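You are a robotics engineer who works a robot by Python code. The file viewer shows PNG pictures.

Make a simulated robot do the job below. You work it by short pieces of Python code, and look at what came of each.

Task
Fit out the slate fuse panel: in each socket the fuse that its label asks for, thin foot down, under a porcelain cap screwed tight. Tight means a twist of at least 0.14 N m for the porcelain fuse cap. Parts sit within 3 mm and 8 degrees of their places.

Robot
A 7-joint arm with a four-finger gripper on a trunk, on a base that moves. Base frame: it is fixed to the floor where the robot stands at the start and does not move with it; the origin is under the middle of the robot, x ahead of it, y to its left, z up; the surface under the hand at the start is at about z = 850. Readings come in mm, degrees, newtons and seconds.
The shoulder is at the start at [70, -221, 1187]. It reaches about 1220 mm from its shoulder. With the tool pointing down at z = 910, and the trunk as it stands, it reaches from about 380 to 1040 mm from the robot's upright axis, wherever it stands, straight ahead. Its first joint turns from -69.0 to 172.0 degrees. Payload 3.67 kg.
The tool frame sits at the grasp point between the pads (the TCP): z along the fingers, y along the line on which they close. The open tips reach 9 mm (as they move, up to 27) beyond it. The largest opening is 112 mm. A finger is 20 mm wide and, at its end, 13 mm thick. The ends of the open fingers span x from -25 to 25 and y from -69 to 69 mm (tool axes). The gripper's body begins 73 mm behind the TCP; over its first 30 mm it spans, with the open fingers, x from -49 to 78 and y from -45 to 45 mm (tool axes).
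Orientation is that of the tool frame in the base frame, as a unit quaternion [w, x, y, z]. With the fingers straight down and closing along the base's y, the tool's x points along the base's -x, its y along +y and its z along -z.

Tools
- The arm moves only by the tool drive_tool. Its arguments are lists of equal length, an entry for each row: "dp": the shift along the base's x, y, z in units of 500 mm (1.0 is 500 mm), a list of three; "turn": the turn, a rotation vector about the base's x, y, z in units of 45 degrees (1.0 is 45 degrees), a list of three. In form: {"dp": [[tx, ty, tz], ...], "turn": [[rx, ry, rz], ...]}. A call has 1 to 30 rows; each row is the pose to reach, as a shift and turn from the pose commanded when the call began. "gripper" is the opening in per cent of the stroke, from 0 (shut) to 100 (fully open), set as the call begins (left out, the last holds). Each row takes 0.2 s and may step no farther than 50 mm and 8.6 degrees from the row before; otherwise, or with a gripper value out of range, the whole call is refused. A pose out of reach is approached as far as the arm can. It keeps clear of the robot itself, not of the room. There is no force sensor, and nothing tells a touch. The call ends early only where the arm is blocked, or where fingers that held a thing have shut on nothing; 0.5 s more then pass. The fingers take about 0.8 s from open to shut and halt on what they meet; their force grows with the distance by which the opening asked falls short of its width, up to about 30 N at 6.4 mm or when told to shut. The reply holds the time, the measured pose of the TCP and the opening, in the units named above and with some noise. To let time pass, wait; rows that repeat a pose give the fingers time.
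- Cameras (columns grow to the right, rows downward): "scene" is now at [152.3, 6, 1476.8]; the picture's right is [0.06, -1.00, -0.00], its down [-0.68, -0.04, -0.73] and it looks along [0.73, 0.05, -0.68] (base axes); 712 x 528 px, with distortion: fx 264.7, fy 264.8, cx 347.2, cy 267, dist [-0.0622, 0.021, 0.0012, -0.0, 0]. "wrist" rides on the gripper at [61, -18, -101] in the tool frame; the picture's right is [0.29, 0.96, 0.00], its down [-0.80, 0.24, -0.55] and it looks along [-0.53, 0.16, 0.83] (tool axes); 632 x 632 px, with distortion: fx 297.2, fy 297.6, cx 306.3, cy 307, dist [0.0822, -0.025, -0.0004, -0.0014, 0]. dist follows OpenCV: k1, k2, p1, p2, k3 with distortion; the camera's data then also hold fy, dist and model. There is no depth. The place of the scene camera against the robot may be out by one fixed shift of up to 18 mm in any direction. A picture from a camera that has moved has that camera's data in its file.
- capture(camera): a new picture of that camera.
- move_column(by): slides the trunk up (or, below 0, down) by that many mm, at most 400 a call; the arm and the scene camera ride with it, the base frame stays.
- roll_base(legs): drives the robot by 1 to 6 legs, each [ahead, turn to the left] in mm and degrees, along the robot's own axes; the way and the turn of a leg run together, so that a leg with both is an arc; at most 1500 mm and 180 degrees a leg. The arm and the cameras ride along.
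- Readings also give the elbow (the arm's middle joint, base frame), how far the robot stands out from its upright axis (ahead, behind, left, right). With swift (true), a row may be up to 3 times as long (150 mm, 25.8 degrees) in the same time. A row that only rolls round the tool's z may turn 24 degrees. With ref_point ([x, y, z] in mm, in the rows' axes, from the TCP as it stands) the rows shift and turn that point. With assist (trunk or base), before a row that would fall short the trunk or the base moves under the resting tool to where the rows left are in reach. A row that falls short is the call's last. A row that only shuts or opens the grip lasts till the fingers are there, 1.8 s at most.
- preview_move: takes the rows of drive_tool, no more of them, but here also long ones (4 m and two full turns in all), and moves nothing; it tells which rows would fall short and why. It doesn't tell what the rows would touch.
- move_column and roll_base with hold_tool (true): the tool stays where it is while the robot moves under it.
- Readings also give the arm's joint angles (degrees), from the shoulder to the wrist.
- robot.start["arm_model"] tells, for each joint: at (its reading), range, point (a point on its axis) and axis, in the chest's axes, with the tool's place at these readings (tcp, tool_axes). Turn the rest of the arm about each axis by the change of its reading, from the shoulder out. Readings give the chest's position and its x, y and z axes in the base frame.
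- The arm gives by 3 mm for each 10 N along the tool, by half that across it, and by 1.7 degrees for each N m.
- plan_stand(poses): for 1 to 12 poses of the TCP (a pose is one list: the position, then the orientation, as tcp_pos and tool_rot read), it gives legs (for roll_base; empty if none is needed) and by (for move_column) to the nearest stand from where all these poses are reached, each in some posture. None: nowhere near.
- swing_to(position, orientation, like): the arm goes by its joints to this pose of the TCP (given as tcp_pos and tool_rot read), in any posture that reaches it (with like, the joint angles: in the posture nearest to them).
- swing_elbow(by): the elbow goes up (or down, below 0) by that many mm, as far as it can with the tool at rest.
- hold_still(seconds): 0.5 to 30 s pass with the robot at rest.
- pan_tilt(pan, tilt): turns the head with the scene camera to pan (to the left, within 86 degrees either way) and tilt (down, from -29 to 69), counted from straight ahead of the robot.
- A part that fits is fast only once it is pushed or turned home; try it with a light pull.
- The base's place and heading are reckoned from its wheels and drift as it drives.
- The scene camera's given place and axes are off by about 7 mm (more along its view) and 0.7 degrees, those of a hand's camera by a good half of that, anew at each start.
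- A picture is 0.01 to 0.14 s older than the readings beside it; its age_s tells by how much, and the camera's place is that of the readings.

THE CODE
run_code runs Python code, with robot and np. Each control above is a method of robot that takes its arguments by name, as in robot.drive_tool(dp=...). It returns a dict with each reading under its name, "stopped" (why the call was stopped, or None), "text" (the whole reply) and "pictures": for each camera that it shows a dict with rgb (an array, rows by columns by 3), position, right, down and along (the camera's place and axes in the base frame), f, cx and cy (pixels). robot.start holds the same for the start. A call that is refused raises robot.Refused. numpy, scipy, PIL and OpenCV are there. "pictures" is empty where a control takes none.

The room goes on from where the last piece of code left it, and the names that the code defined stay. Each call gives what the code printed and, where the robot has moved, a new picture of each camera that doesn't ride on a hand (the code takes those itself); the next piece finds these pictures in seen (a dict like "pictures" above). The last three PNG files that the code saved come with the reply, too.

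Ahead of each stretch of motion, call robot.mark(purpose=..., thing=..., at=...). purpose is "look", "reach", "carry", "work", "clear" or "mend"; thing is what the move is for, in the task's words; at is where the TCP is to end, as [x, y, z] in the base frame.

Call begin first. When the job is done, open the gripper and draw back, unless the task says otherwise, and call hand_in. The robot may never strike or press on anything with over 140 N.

Request:
begin()

```text
The code runs in /workdir/runs/start0.
clock: 0.0
tcp_pos: [570.8, -279.2, 1157.4]
tool_rot: [0.001, -0.001, 1.0, 0.0]
grip_width: 112.4
joint angles: [169.4, 14.2, 1.5, 123.4, -19.5, -47.6, 12.2]
elbow: [201.8, -348.0, 1678.3]
trunk travel left (down, up): [-635.0, 205.0]
robot x, y, heading: [-1.7, -0.2, 0.1]
stands out: [634.0, 280.0, 300.0, 422.0]
chest position: [-0.7, -0.7, 1187.7]
chest axes: [[1.0, 0.0, -0.0001], [0.0, 1.0, 0.0004], [0.0001, -0.0004, 1.0]]
head pan, tilt: [3.6, 42.7]
at 0 s; pictures: scene
```

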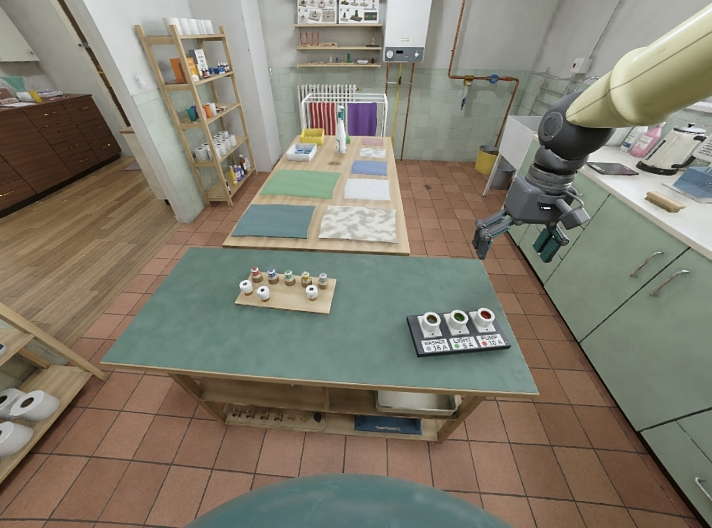

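```python
import cv2, json
from PIL import Image
print({k:v for k,v in robot.start.items() if k not in('pictures',)})
s=robot.capture(camera='scene'); w=robot.capture(camera='wrist')
S0=s['pictures']['scene']; W0=w['pictures']['wrist']
print({k:v for k,v in S0.items() if k!='rgb'}); print({k:v for k,v in W0.items() if k!='rgb'})
def crop(p,box,z,name):
    im=Image.fromarray(p['rgb'] if isinstance(p,dict) else p).crop(box)
    im=im.resize((im.width*z,im.height*z),Image.BICUBIC); im.save(name)
crop(S0,(225,250,350,325),8,'a.png'); crop(S0,(395,295,520,370),8,'b.png'); crop(W0,(0,0,632,632),2,'c.png')
```

```text
{'stopped': None, 'text': 'clock: 0.0\ntcp_pos: [570.8, -279.2, 1157.4]\ntool_rot: [0.001, -0.001, 1.0, 0.0]\ngrip_width: 112.4\njoint angles: [169.4, 14.2, 1.5, 123.4, -19.5, -47.6, 12.2]\nelbow: [201.8, -348.0, 1678.3]\ntrunk travel left (down, up): [-635.0, 205.0]\nrobot x, y, heading: [-1.7, -0.2, 0.1]\nstands out: [634.0, 280.0, 300.0, 422.0]\nchest position: [-0.7, -0.7, 1187.7]\nchest axes: [[1.0, 0.0, -0.0001], [0.0, 1.0, 0.0004], [0.0001, -0.0004, 1.0]]\nhead pan, tilt: [3.6, 42.7]', 'clock': 0.0, 'tcp_pos': [570.8, -279.2, 1157.4], 'tool_rot': [0.001, -0.001, 1.0, 0.0], 'grip_width': 112.4, 'joint angles': [169.4, 14.2, 1.5, 123.4, -19.5, -47.6, 12.2], 'elbow': [201.8, -348.0, 1678.3], 'trunk travel left (down, up)': [-635.0, 205.0], 'robot x, y, heading': [-1.7, -0.2, 0.1], 'stands out': [634.0, 280.0, 300.0, 422.0], 'chest position': [-0.7, -0.7, 1187.7], 'chest axes': [[1.0, 0.0, -0.0001], [0.0, 1.0, 0.0004], [0.0001, -0.0004, 1.0]], 'head pan, tilt': [3.6, 42.7], 'arm_model': {'at': [169.41, 14.2, 1.53, 123.44, -19.47, -47.62, 12.16], 'range': [[-66.0, 170.0], [-23.0, 147.0], [-147.0, 147.0], [2.0, 144.0], [-164.0, 164.0], [-115.0, 115.0], [-172.0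, 172.0]], 'point': [[69.9, -135.7, 0.1], [69.9, -221.0, 0.2], [97.6, -259.3, 148.8], [198.5, -347.5, 489.3], [334.7, -330.4, 411.4], [570.6, -279.3, 191.7], [570.7, -279.3, 136.7]], 'axis': [[0.0, -1.0, 0.0004], [0.983, -0.0001, -0.1837], [0.1781, -0.2449, 0.953], [0.0188, 0.9692, 0.2456], [0.7228, 0.1566, -0.6731], [0.2125, -0.9772, 0.0009], [0.0015, -0.0006, -1.0]], 'slides': [False, False, False, False, False, False, False], 'tcp': [571.0, -279.4, -29.8], 'tool_axes': [[-1.0, -0.002, -0.0015], [-0.002, 1.0, -0.0006], [0.0015, -0.0006, -1.0]]}}
{'position': array([ 152.3,    6. , 1476.8]), 'right': array([ 6.30e-02, -9.98e-01, -4.00e-04]), 'down': array([-0.677 , -0.0425, -0.7347]), 'along': array([ 0.7332,  0.0465, -0.6784]), 'f': 264.7, 'cx': 347.2, 'cy': 267.0, 'fy': 264.8, 'dist': array([-0.0622,  0.021 ,  0.0012, -0.    ,  0.    ]), 'model': 'radial', 'age_s': 0.033}
{'position': array([ 510.1, -300. , 1257.9]), 'right': array([-2.905e-01,  9.568e-01, -1.000e-04]), 'down': array([0.7959, 0.2417, 0.5551]), 'along': array([ 0.5312,  0.1613, -0.8317]), 'f': 297.2, 'cx': 306.3, 'cy': 307.0, 'fy': 297.6, 'dist': array([ 0.0822, -0.025 , -0.0004, -0.0014,  0.    ]), 'model': 'radial', 'age_s': 0.036}
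at 0 s; pictures: a.png, b.png, c.png
```

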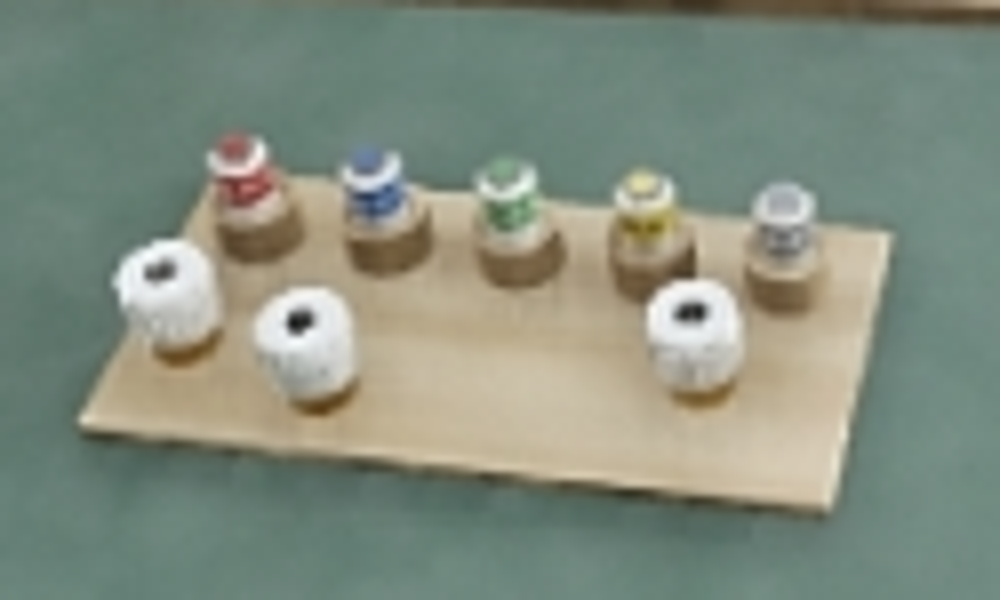

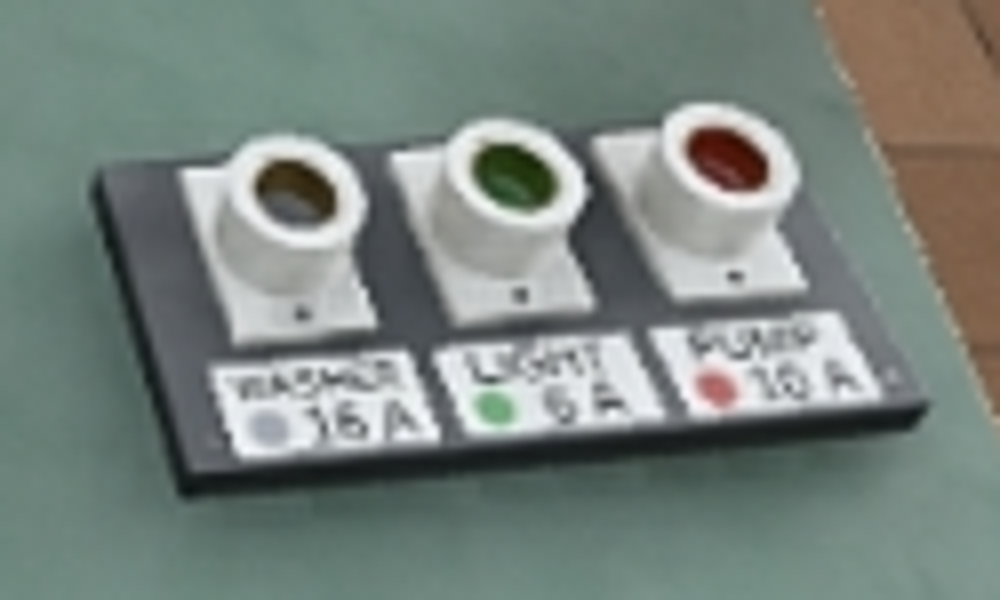

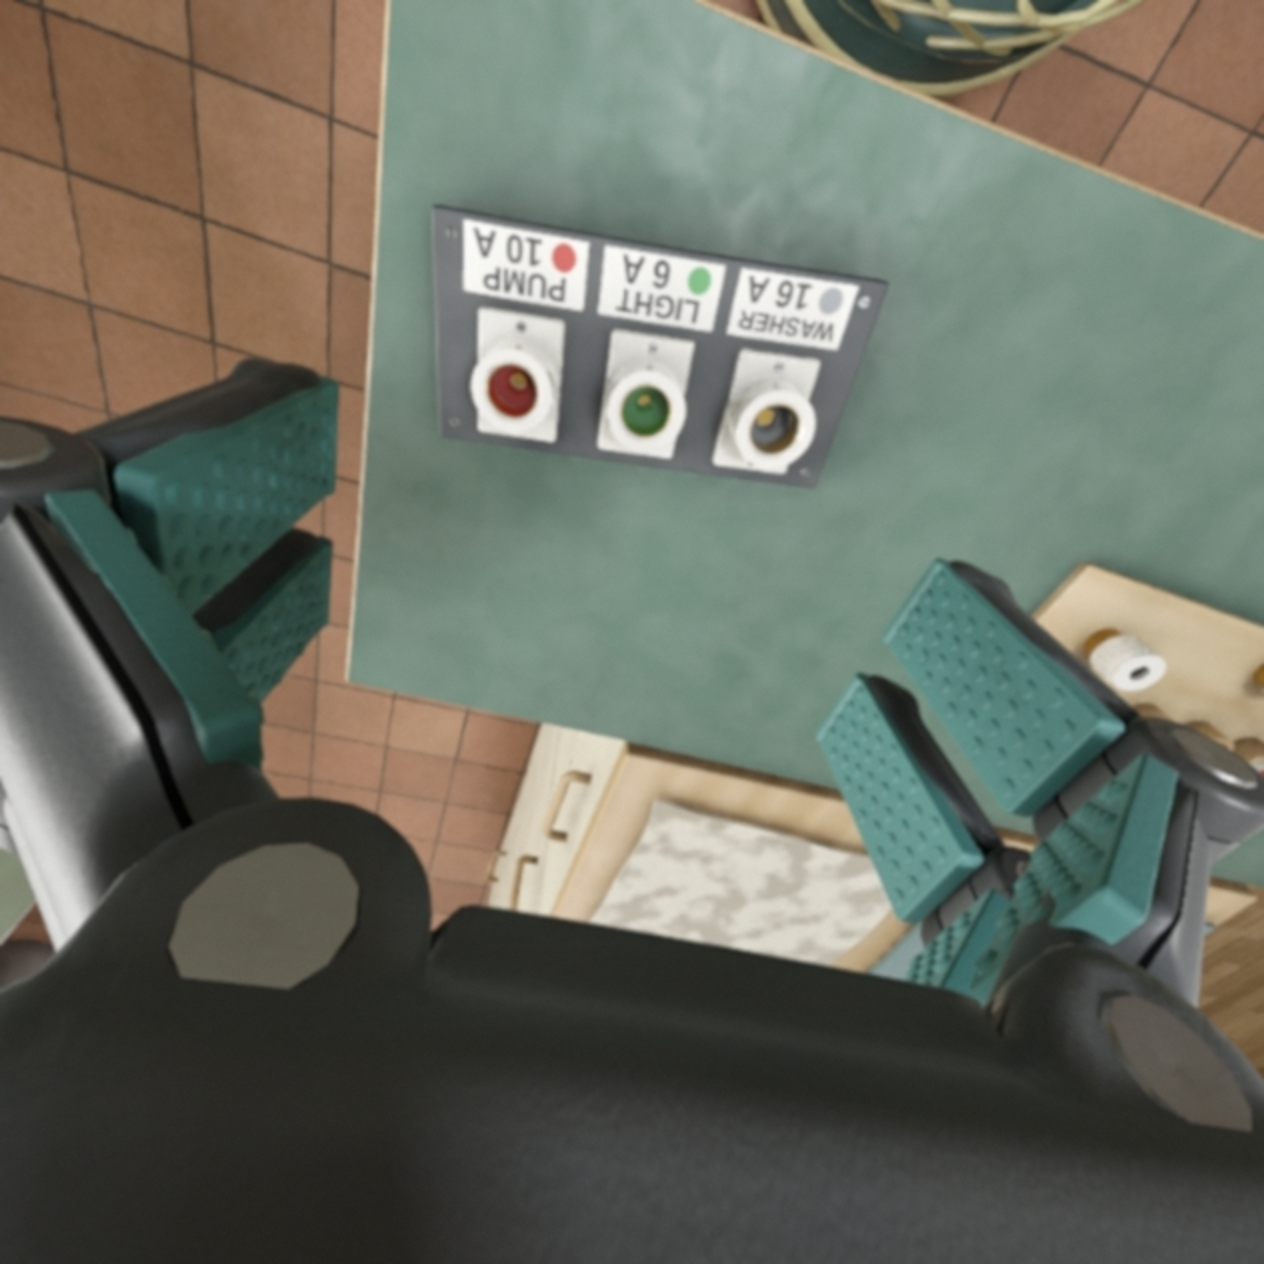

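```python
from scipy.spatial.transform import Rotation as Rot
from scipy.optimize import least_squares
def Kd(p): return np.array([[p['f'],0,p['cx']],[0,p['fy'],p['cy']],[0,0,1.]]),np.array(p['dist'],float)
def Rc(p):
    R=np.array([p['right'],p['down'],p['along']],float).T
    u,s,vt=np.linalg.svd(R); return u@vt
def ray(p,uv):
    K,d=Kd(p); n=cv2.undistortPointsIter(np.array([[uv]],float),K,d,None,None,(3,100,1e-9))[0,0]
    v=Rc(p)@np.array([n[0],n[1],1]); return np.array(p['position'],float),v/np.linalg.norm(v)
def onz(p,uv,z):
    o,v=ray(p,uv); return o+v*(z-o[2])/v[2]
def proj(p,P):
    P=np.atleast_2d(np.array(P,float)); K,d=Kd(p); c=(P-p['position'])@Rc(p)
    return cv2.projectPoints(c,np.zeros(3),np.zeros(3),K,d)[0][:,0]
def tri(obs):
    A=np.zeros((3,3));b=np.zeros(3);rs=[ray(p,uv) for p,uv in obs]
    for o,v in rs: M=np.eye(3)-np.outer(v,v);A+=M;b+=M@o
    X=np.linalg.solve(A,b); return X,[round(float(np.linalg.norm(np.cross(X-o,v))),2) for o,v in rs]
def snap(cam,n=6):
    rs=[robot.capture(camera=cam) for i in range(n)]
    ps=[r['pictures'][cam] for r in rs]; p=dict(ps[-1])
    p['rgb']=np.mean([q['rgb'].astype(float) for q in ps],0).round().astype(np.uint8)
    for k in('position','right','down','along'): p[k]=np.mean([q[k] for q in ps],0)
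    p['last']={k:v for k,v in rs[-1].items() if k!='pictures'}
    if 'tcp_pos' in rs[-1]:
        p['tcp']=np.mean([r['tcp_pos'] for r in rs],0); p['q']=rs[-1]['tool_rot']
    return p
np.set_printoptions(precision=2,suppress=True)
S0=snap('scene');W0=snap('wrist'); print(W0['last'])
crop(W0,(205,90,455,260),5,'a.png'); crop(S0,(235,260,335,310),12,'b.png'); crop(S0,(400,300,520,365),10,'c.png')
```

```text
{'stopped': None, 'text': 'taken', 'taken': ''}
at 0 s; pictures: a.png, b.png, c.png
```

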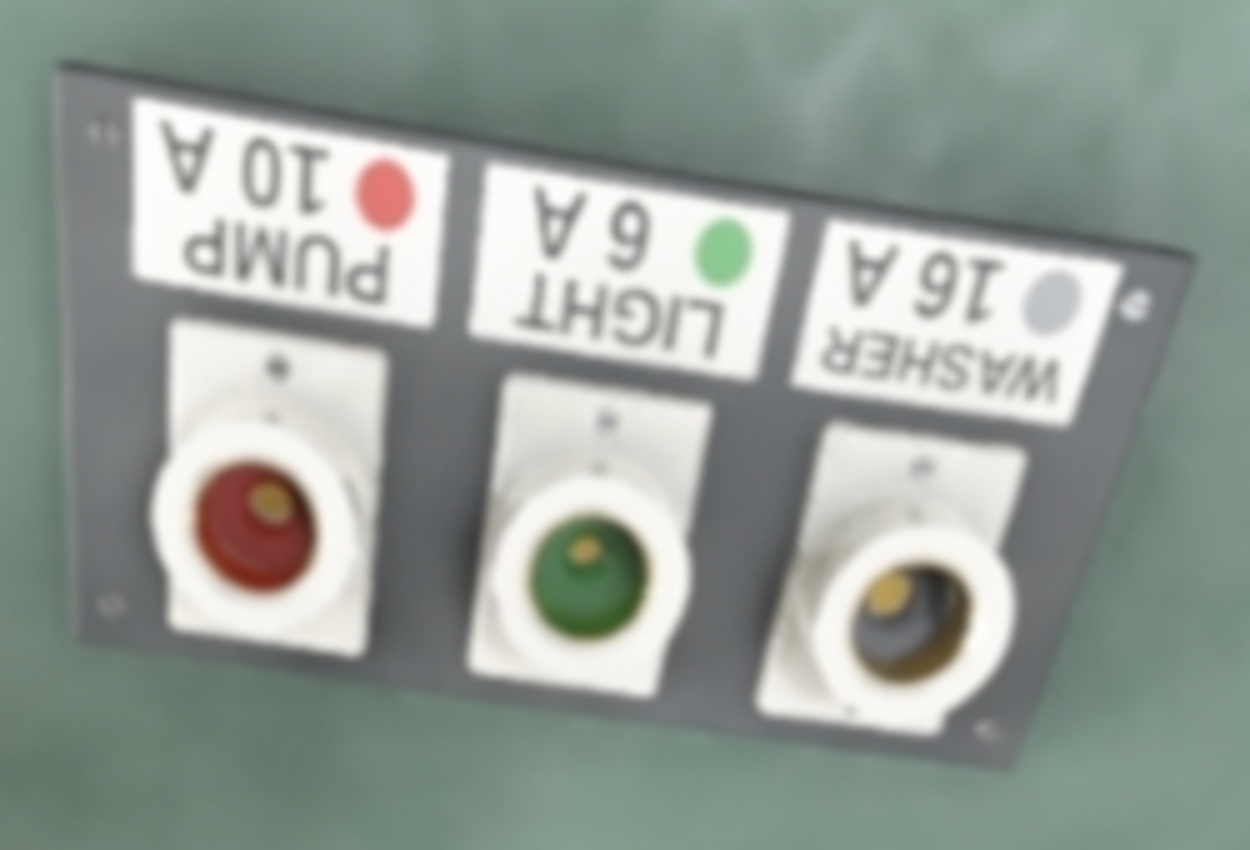

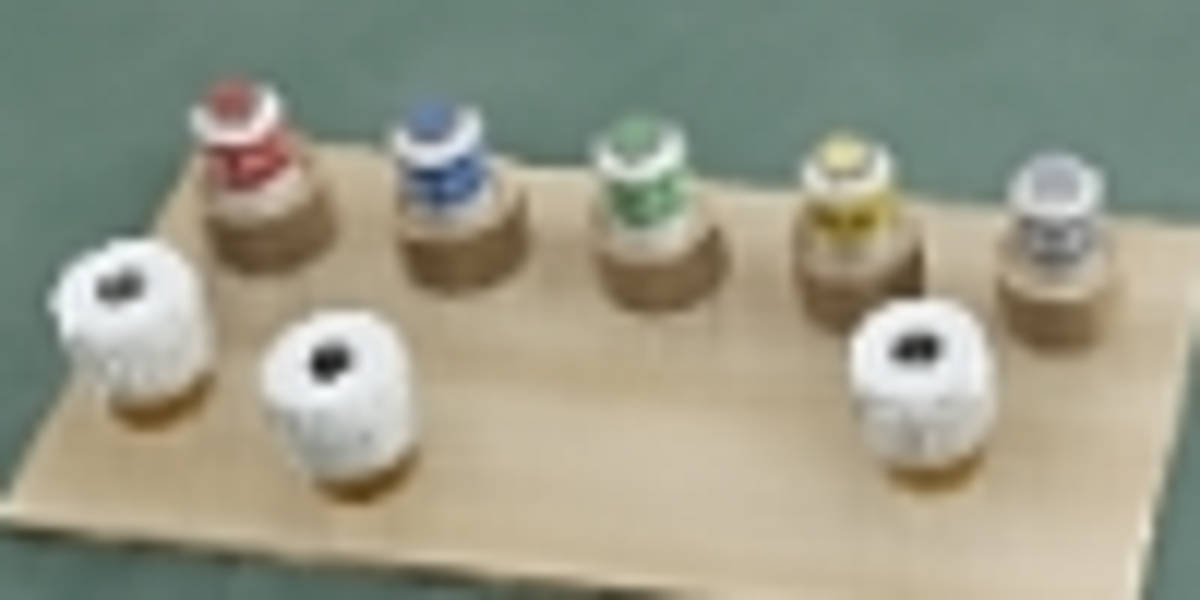

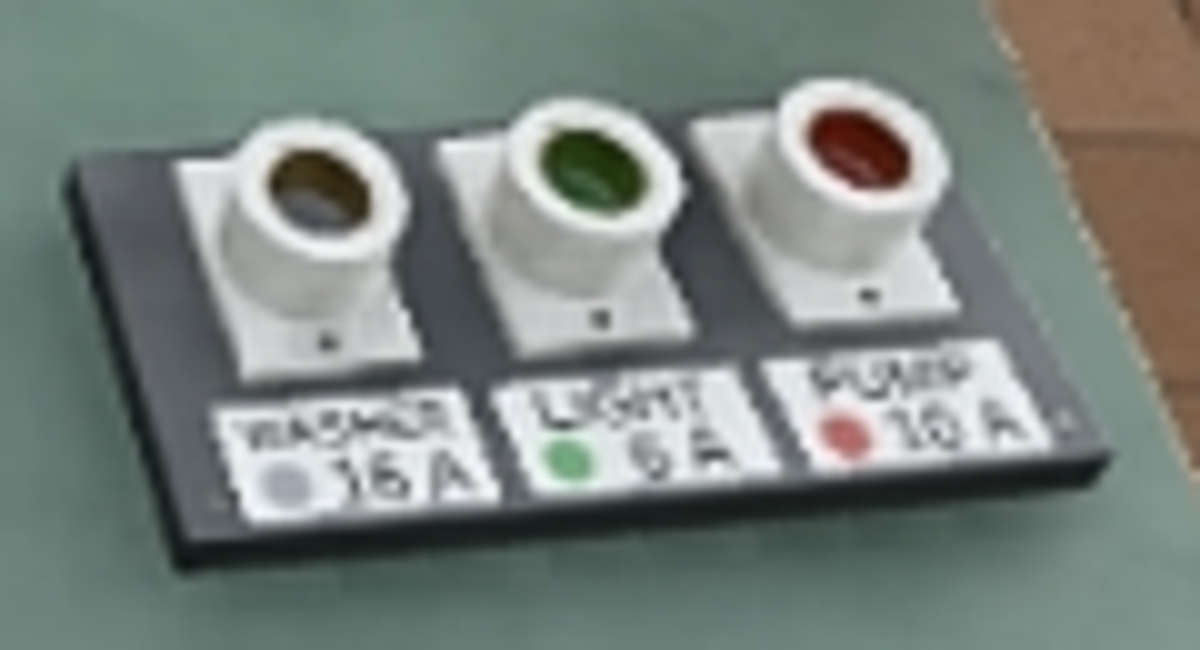

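```python
def U(box,z,X,Y): return (box[0]+X/z-0.5, box[1]+Y/z-0.5)
bw=(205,90);bs=(400,300)
pairs={'red':((256,525),(860,149)),'green':((589,576),(594,171)),'grey':((911,622),(319,190)),
'dred':((385,194),(846,438)),'dgreen':((723,252),(569,459)),'dgrey':((1052,302),(288,483)),
'c_nr':((58,68),(1110,452)),'c_nl':((1196,258),(184,543)),'c_fl':((1015,770),(73,160))}
for k,(a,b) in pairs.items(): print(k,tri([(W0,U(bw,5,*a)),(S0,U(bs,10,*b))]))
print('table corner',tri([(W0,U((0,0),2,347,682)),(S0,(482,259.5))]), onz(W0,U((0,0),2,347,682),850),onz(S0,(482,259.5),850))
b=(235,260)
print('cap',tri([(W0,U((0,0),2,1140,672)),(S0,U(b,12,917,348))]))
print('board corner',tri([(W0,U((0,0),2,1087,565)),(S0,U((225,250),8,832,508))]))
for k,a in dict(red=(233,100),blue=(432,120),green=(636,137),yel=(843,156),grey=(1054,178),c1=(120,287),c2=(330,361),c3=(917,348)).items(): print(k,onz(S0,U(b,12,*a),900),onz(S0,U(b,12,*a),910))
```

```text
red (array([ 600.97, -332.11,  914.53]), [3.74, 3.74])
green (array([ 589.57, -258.62,  915.14]), [3.44, 3.44])
grey (array([ 578.77, -185.05,  915.47]), [2.75, 2.75])
dred (array([ 536.88, -321.99,  875.58]), [4.03, 4.03])
dgreen (array([ 525.73, -247.65,  877.77]), [3.37, 3.37])
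dgrey (array([ 514.32, -174.16,  879.23]), [3.1, 3.1])
c_nr (array([ 537.01, -392.23,  872.69]), [3.67, 3.67])
c_nl (array([ 498.44, -146.77,  875.21]), [3.03, 3.03])
c_fl (array([ 613.12, -129.92,  879.6 ]), [3.32, 3.32])
table corner (array([ 861.85, -413.02,  888.94]), [4.92, 4.92]) [ 905.9  -423.75  850.  ] [ 901.47 -440.68  850.  ]
cap (array([669.47, 145.19, 908.05]), [0.93, 0.93])
board corner (array([617.45,  90.08, 865.96]), [1.92, 1.92])
red [753.13 345.71 900.  ] [742.71 339.82 910.  ]
blue [748.76 289.53 900.  ] [738.42 284.61 910.  ]
green [745.69 233.4  900.  ] [735.4  229.46 910.  ]
yel [741.96 177.27 900.  ] [731.73 174.3  910.  ]
grey [737.24 120.88 900.  ] [727.1  118.89 910.  ]
c1 [683.1  352.25 900.  ] [673.9  346.25 910.  ]
c2 [661.83 290.98 900.  ] [653.   286.04 910.  ]
c3 [675.57 146.73 900.  ] [666.5  144.29 910.  ]
at 0 s; pictures: none, as the robot has not moved
```

```python
def q2R(q): return Rot.from_quat([q[1],q[2],q[3],q[0]]).as_matrix()
T0=np.array(robot.start['tcp_pos']);R0=q2R(robot.start['tool_rot'])
camt=R0.T@(W0['position']-T0); camR=R0.T@Rc(W0); print(camt); print(np.round(camR,4).tolist())
TC=dict(W0);TC['position']=camt;TC['right'],TC['down'],TC['along']=camR.T
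pts=[(x,y,9) for y in(56,-56) for x in(25,5,-5,-25)]
print((proj(TC,pts)+.5)*2)
crop(W0,(390,260,590,470),5,'a.png');crop(W0,(20,160,220,390),5,'b.png')
for tgt in([730,115,990],[740,340,920],[670,345,910]):
    print(robot.preview_move(dp=[list((np.array(tgt)-T0)/500)],turn=[[0,0,0]])['text'])
```

```text
[  60.54  -20.68 -100.62]
[[0.2886, -0.7975, -0.5299], [0.9574, 0.2401, 0.1602], [-0.0005, -0.5535, 0.8328]]
[[925.78 545.89]
 [873.02 624.12]
 [850.1  658.47]
 [809.66 719.69]
 [355.69 376.32]
 [350.62 483.82]
 [348.12 529.93]
 [343.18 610.58]]
every row is in reach
every row is in reach
every row is in reach
at 0 s; pictures: scene, a.png, b.png
```

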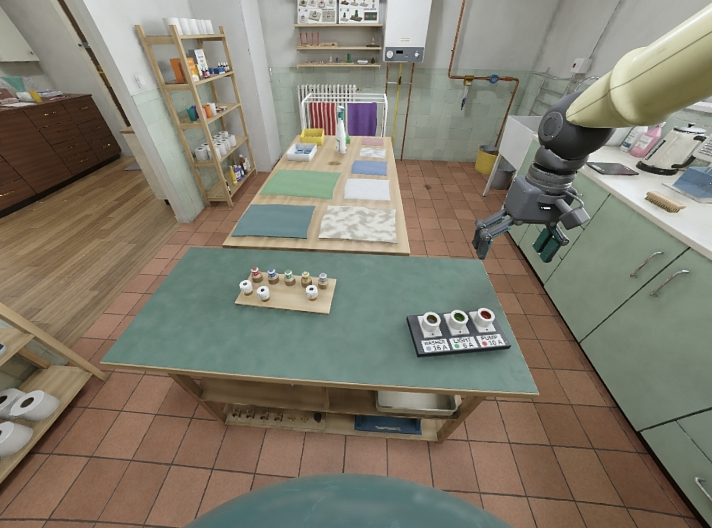

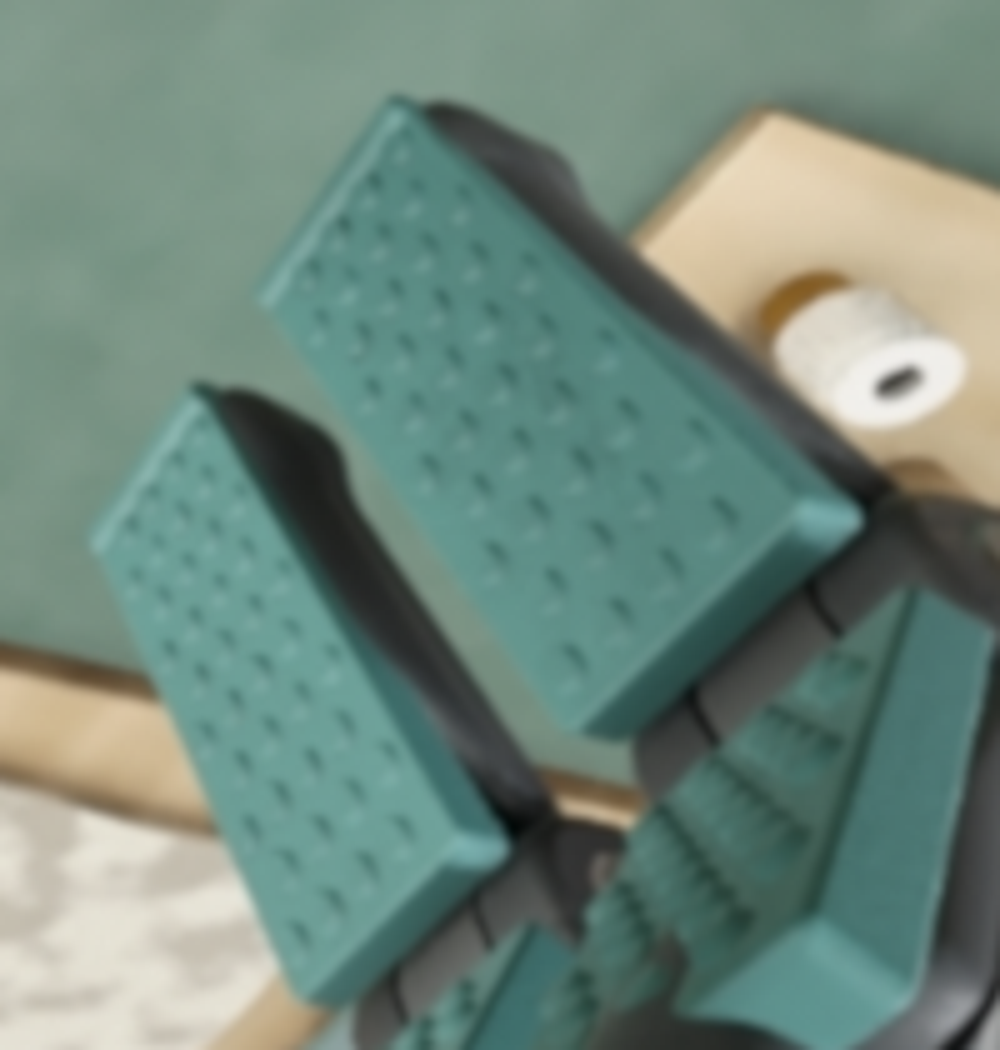

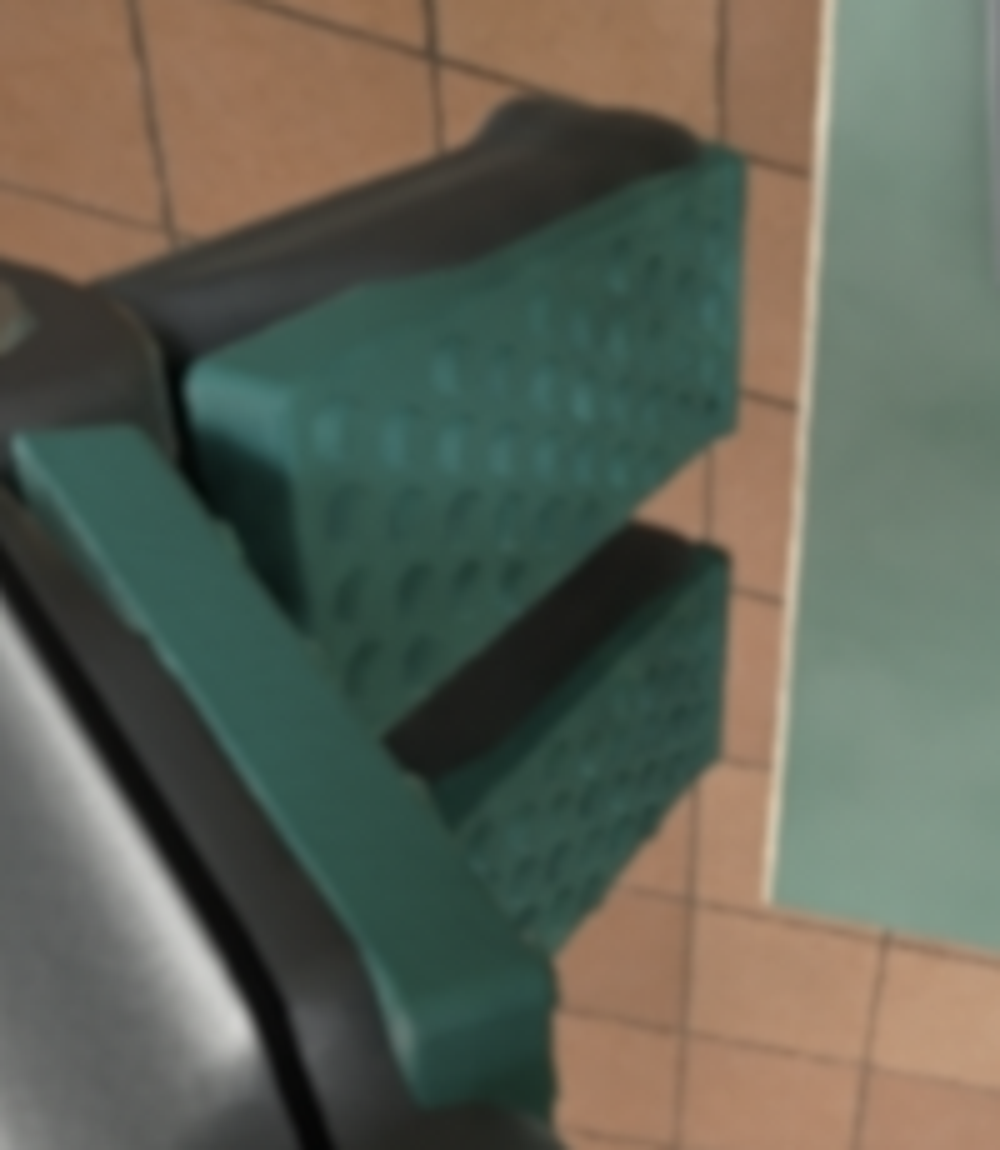

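```python
RD=np.diag([-1.,1,-1])
cmd={'p':np.array([571.,-279.3,1157.5]),'R':RD.copy()}
def Ryaw(y): return Rot.from_euler('z',y,degrees=True).as_matrix()@RD
def yaw_of(q):
    R=q2R(q)@RD.T; return np.degrees(np.arctan2(R[1,0],R[0,0]))
log=[]
def rep(r):
    z=q2R(r['tool_rot'])[:,2]
    print('t',r['clock'],'stop',r['stopped'],'tcp',r['tcp_pos'],'cmd',cmd['p'],'yaw %.2f'%yaw_of(r['tool_rot']),'lean',np.degrees(z[:2]),'grip',r['grip_width'],'J',r['joint angles'])
def send(Ps,Rs,grip=None,quiet=False):
    global last
    dp=[list((np.array(P)-cmd['p'])/500) for P in Ps]
    tn=[list(Rot.from_matrix(R@cmd['R'].T).as_rotvec(degrees=True)/45) for R in Rs]
    kw={} if grip is None else {'gripper':float(grip)}
    r=robot.drive_tool(dp=dp,turn=tn,**kw)
    cmd['p']=np.array(Ps[-1],float);cmd['R']=Rs[-1].copy(); last=r
    log.append({k:v for k,v in r.items() if k!='pictures'})
    if not quiet: rep(r)
    if r['stopped']: print(r['text'])
    return r
def ease(n):
    t=np.arange(1,n+1)/n; return 0.5*t+0.5*(3*t*t-2*t**3)
def go(p,yaw=None,grip=None,step=38,R=None):
    p=np.array(p,float); R1=R if R is not None else (cmd['R'] if yaw is None else Ryaw(yaw))
    rv=Rot.from_matrix(R1@cmd['R'].T).as_rotvec()
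    n=int(max(1,np.ceil(np.linalg.norm(p-cmd['p'])/step),np.ceil(np.degrees(np.linalg.norm(rv))/6.5)))
    s=ease(n)
    return send([cmd['p']+(p-cmd['p'])*a for a in s],[Rot.from_rotvec(rv*a).as_matrix()@cmd['R'] for a in s],grip)
V={}
def view(name):
    p=snap('wrist');p['tcp']=np.array(last['tcp_pos']);p['q']=last['tool_rot'];p['grip']=last['grip_width'];p['cmd']=cmd['p'].copy();p['cmdR']=cmd['R'].copy();V[name]=p
    R=q2R(p['q']);print(name,'cam in tool',R.T@(p['position']-p['tcp']));return p
W0.update(tcp=T0,q=robot.start['tool_rot'],grip=112.4,cmd=cmd['p'].copy(),cmdR=RD.copy());V['0']=W0
robot.mark(purpose='reach',thing='16 A fuse',at=[728,118,920])
r=go([650,-75,1085]); print(r['text'], r['pictures'].keys())
view('1')
r=go([722,112,1015],grip=60)
view('2')
crop(V['1'],(0,0,632,500),2,'a.png');crop(V['2'],(0,0,632,500),2,'b.png')
```

```text
t 1.9 stop None tcp [650.1, -75.4, 1085.0] cmd [ 650.  -75. 1085.] yaw 0.11 lean [ 0.   -0.11] grip 112.4 J [154.1, -0.5, 17.0, 113.5, -10.5, -42.0, 23.3]
clock: 1.9
tcp_pos: [650.1, -75.4, 1085.0]
tool_rot: [0.0, -0.001, 1.0, -0.001]
grip_width: 112.4
joint angles: [154.1, -0.5, 17.0, 113.5, -10.5, -42.0, 23.3]
elbow: [330.4, -204.5, 1639.3]
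joints allow a turn about the tool's z of: [60.0, -240.0]
trunk travel left (down, up): [-635.0, 205.0]
robot x, y, heading: [-1.7, -0.2, 0.1]
stands out: [719.0, 280.0, 300.0, 300.0]
chest position: [-0.6, -0.6, 1187.9]
chest axes: [[1.0, -0.0001, -0.0002], [0.0001, 1.0, 0.0003], [0.0002, -0.0003, 1.0]]
head pan, tilt: [3.6, 42.7] dict_keys([])
1 cam in tool [  61.34  -19.88 -101.66]
t 3.6 stop None tcp [721.4, 110.8, 1017.9] cmd [ 722.  112. 1015.] yaw -0.00 lean [-0.11 -0.23] grip 67.1 J [140.6, -13.9, 24.5, 94.3, -7.8, -45.1, 33.0]
2 cam in tool [  61.7  -18.5 -100.5]
at 4 s; pictures: scene, a.png, b.png
```

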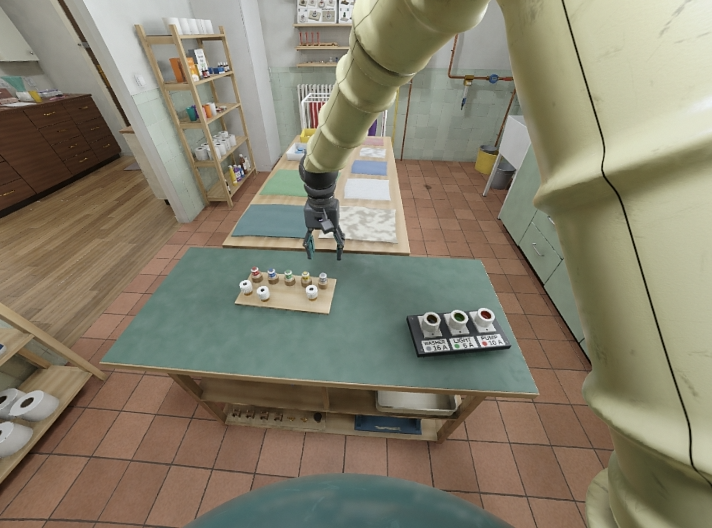

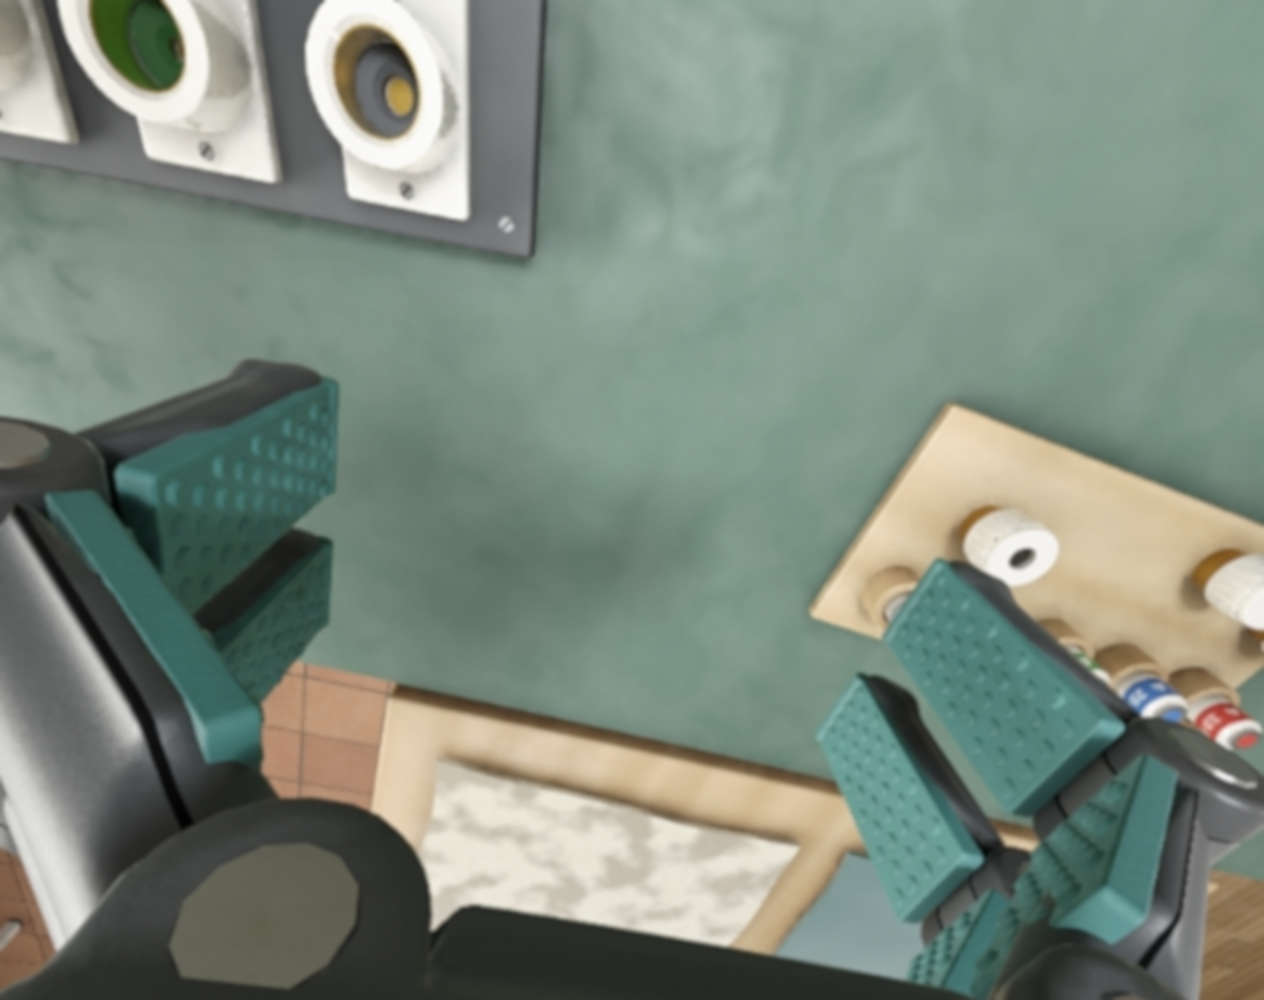

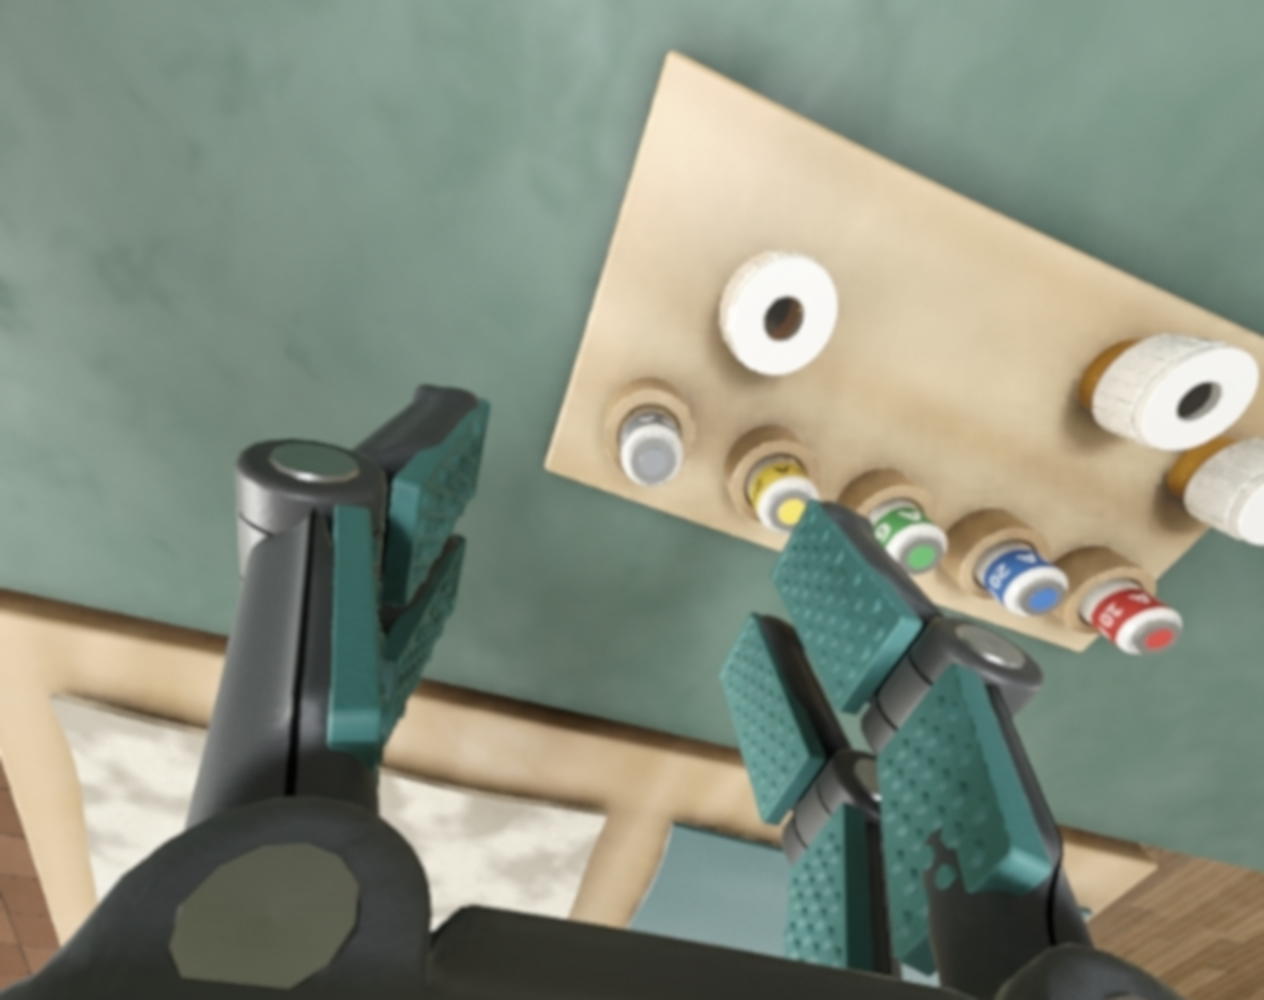

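```python
r=robot.preview_move(dp=[[0,0,0]],turn=[[0,0,0]]);print({k:v for k,v in r.items() if k!='pictures'})
print(last['text'])
for i in range(4):
    p=robot.capture(camera='wrist')['pictures']['wrist'];print(p['position'],p['along'].tolist(),p['right'].tolist(),p['age_s'])
for k in V: print(k,V[k]['position'],V[k]['along'].tolist(),V[k]['right'].tolist())
crop(V['2'],(260,100,440,280),6,'a.png');crop(V['2'],(410,150,632,340),5,'b.png');crop(V['1'],(0,0,280,140),5,'c.png')
```

```text
{'stopped': None, 'text': 'every row is in reach', 'every row is in reach': ''}
clock: 3.6
tcp_pos: [721.4, 110.8, 1017.9]
tool_rot: [-0.001, 0.0, 1.0, -0.002]
grip_width: 67.1
joint angles: [140.6, -13.9, 24.5, 94.3, -7.8, -45.1, 33.0]
elbow: [412.3, -81.0, 1553.8]
joints allow a turn about the tool's z of: [0.0, -240.0]
trunk travel left (down, up): [-635.0, 205.0]
robot x, y, heading: [-1.7, -0.2, 0.1]
stands out: [792.0, 280.0, 300.0, 303.0]
chest position: [-0.6, -0.7, 1187.6]
chest axes: [[1.0, -0.0001, -0.0002], [0.0001, 1.0, 0.0004], [0.0002, -0.0004, 1.0]]
head pan, tilt: [3.6, 42.7]
[ 659.9   92.7 1118.6] [0.5299, 0.1581, -0.8332] [-0.2891, 0.9573, -0.0022] 0.049
[ 659.9   92.7 1118.6] [0.5299, 0.1581, -0.8332] [-0.2891, 0.9573, -0.0022] 0.049
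[ 659.9   92.7 1118.6] [0.5299, 0.1581, -0.8332] [-0.2891, 0.9573, -0.0022] 0.049
[ 659.9   92.7 1118.6] [0.5299, 0.1581, -0.8332] [-0.2891, 0.9573, -0.0022] 0.049
0 [ 510.1 -300.  1257.9] [0.5312, 0.1613, -0.8317] [-0.2905, 0.9568, -0.0001]
1 [ 588.8  -95.2 1186.7] [0.5313, 0.1585, -0.8323] [-0.2898, 0.9571, -0.0027000000000000006]
2 [ 659.9   92.7 1118.6] [0.5299, 0.1581, -0.8332] [-0.28909999999999997, 0.9573, -0.0022]
at 4 s; pictures: scene, a.png, b.png, c.png
```

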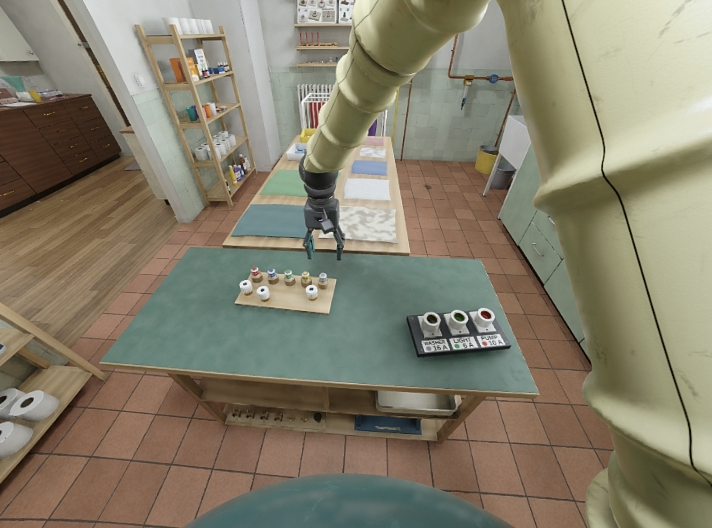

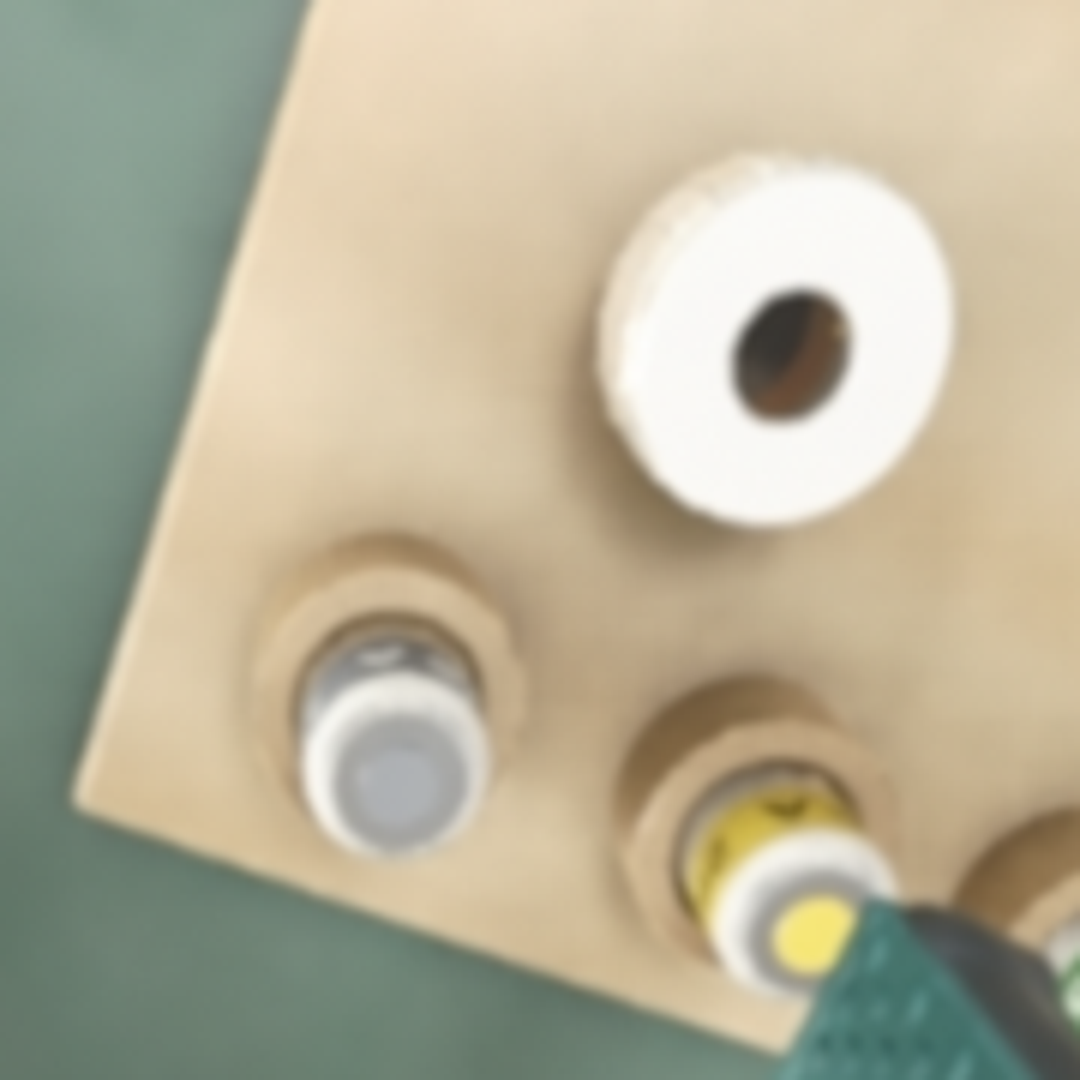

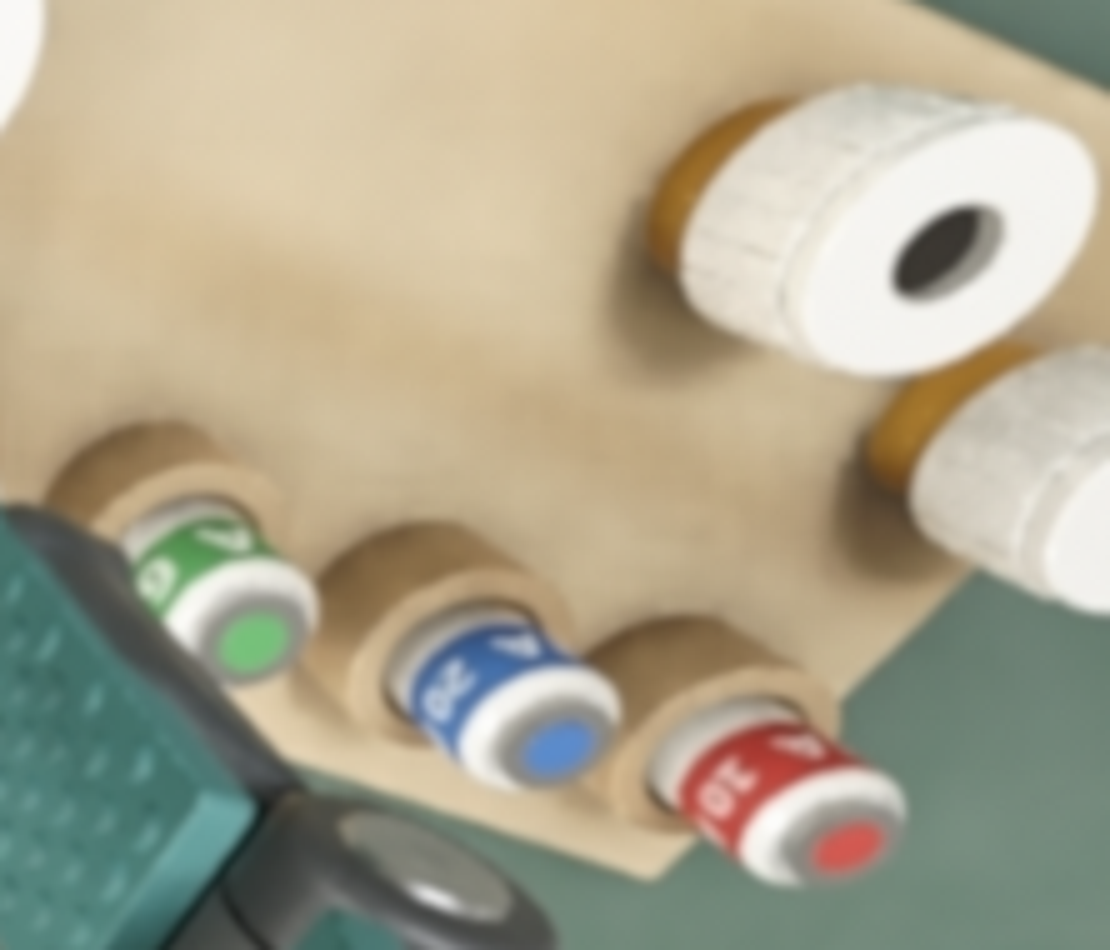

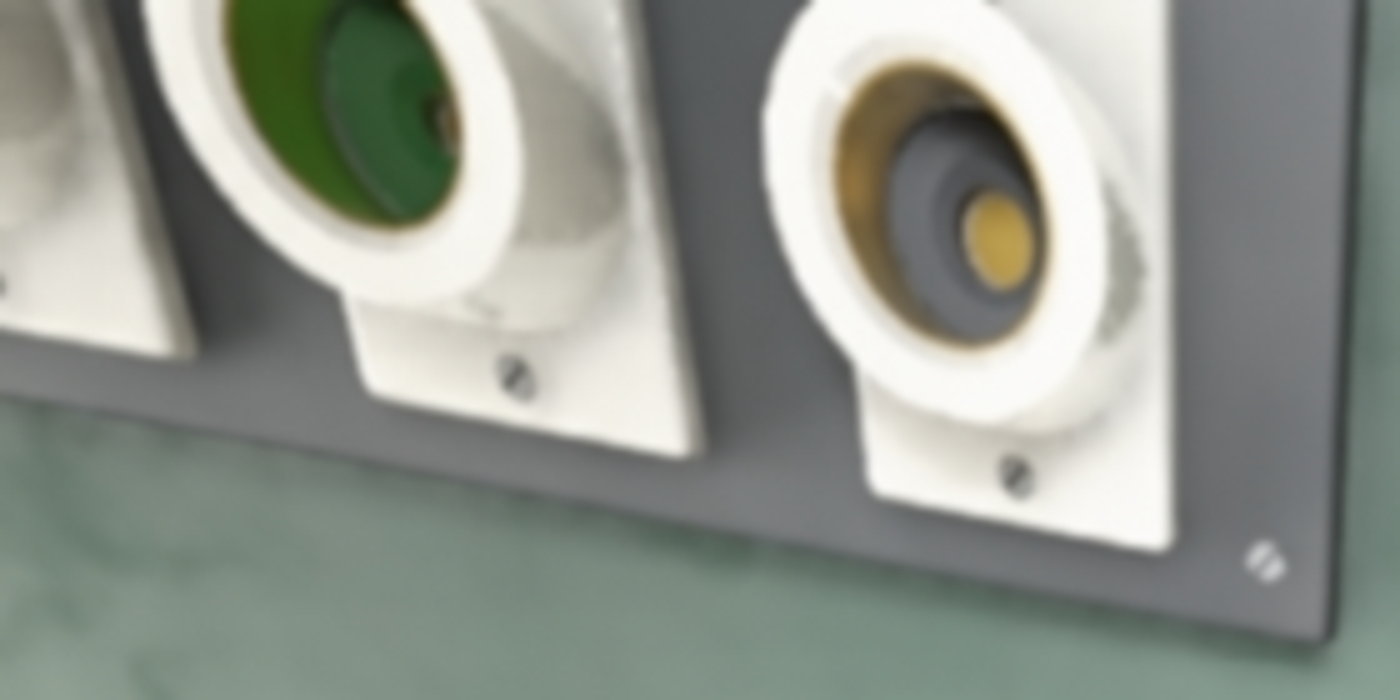

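```python
crop(V['1'],(392,190,632,390),5,'a.png');crop(V['2'],(170,180,270,380),6,'b.png');crop(V['2'],(350,240,480,420),6,'c.png')
```

```text
at 4 s; pictures: a.png, b.png, c.png
```

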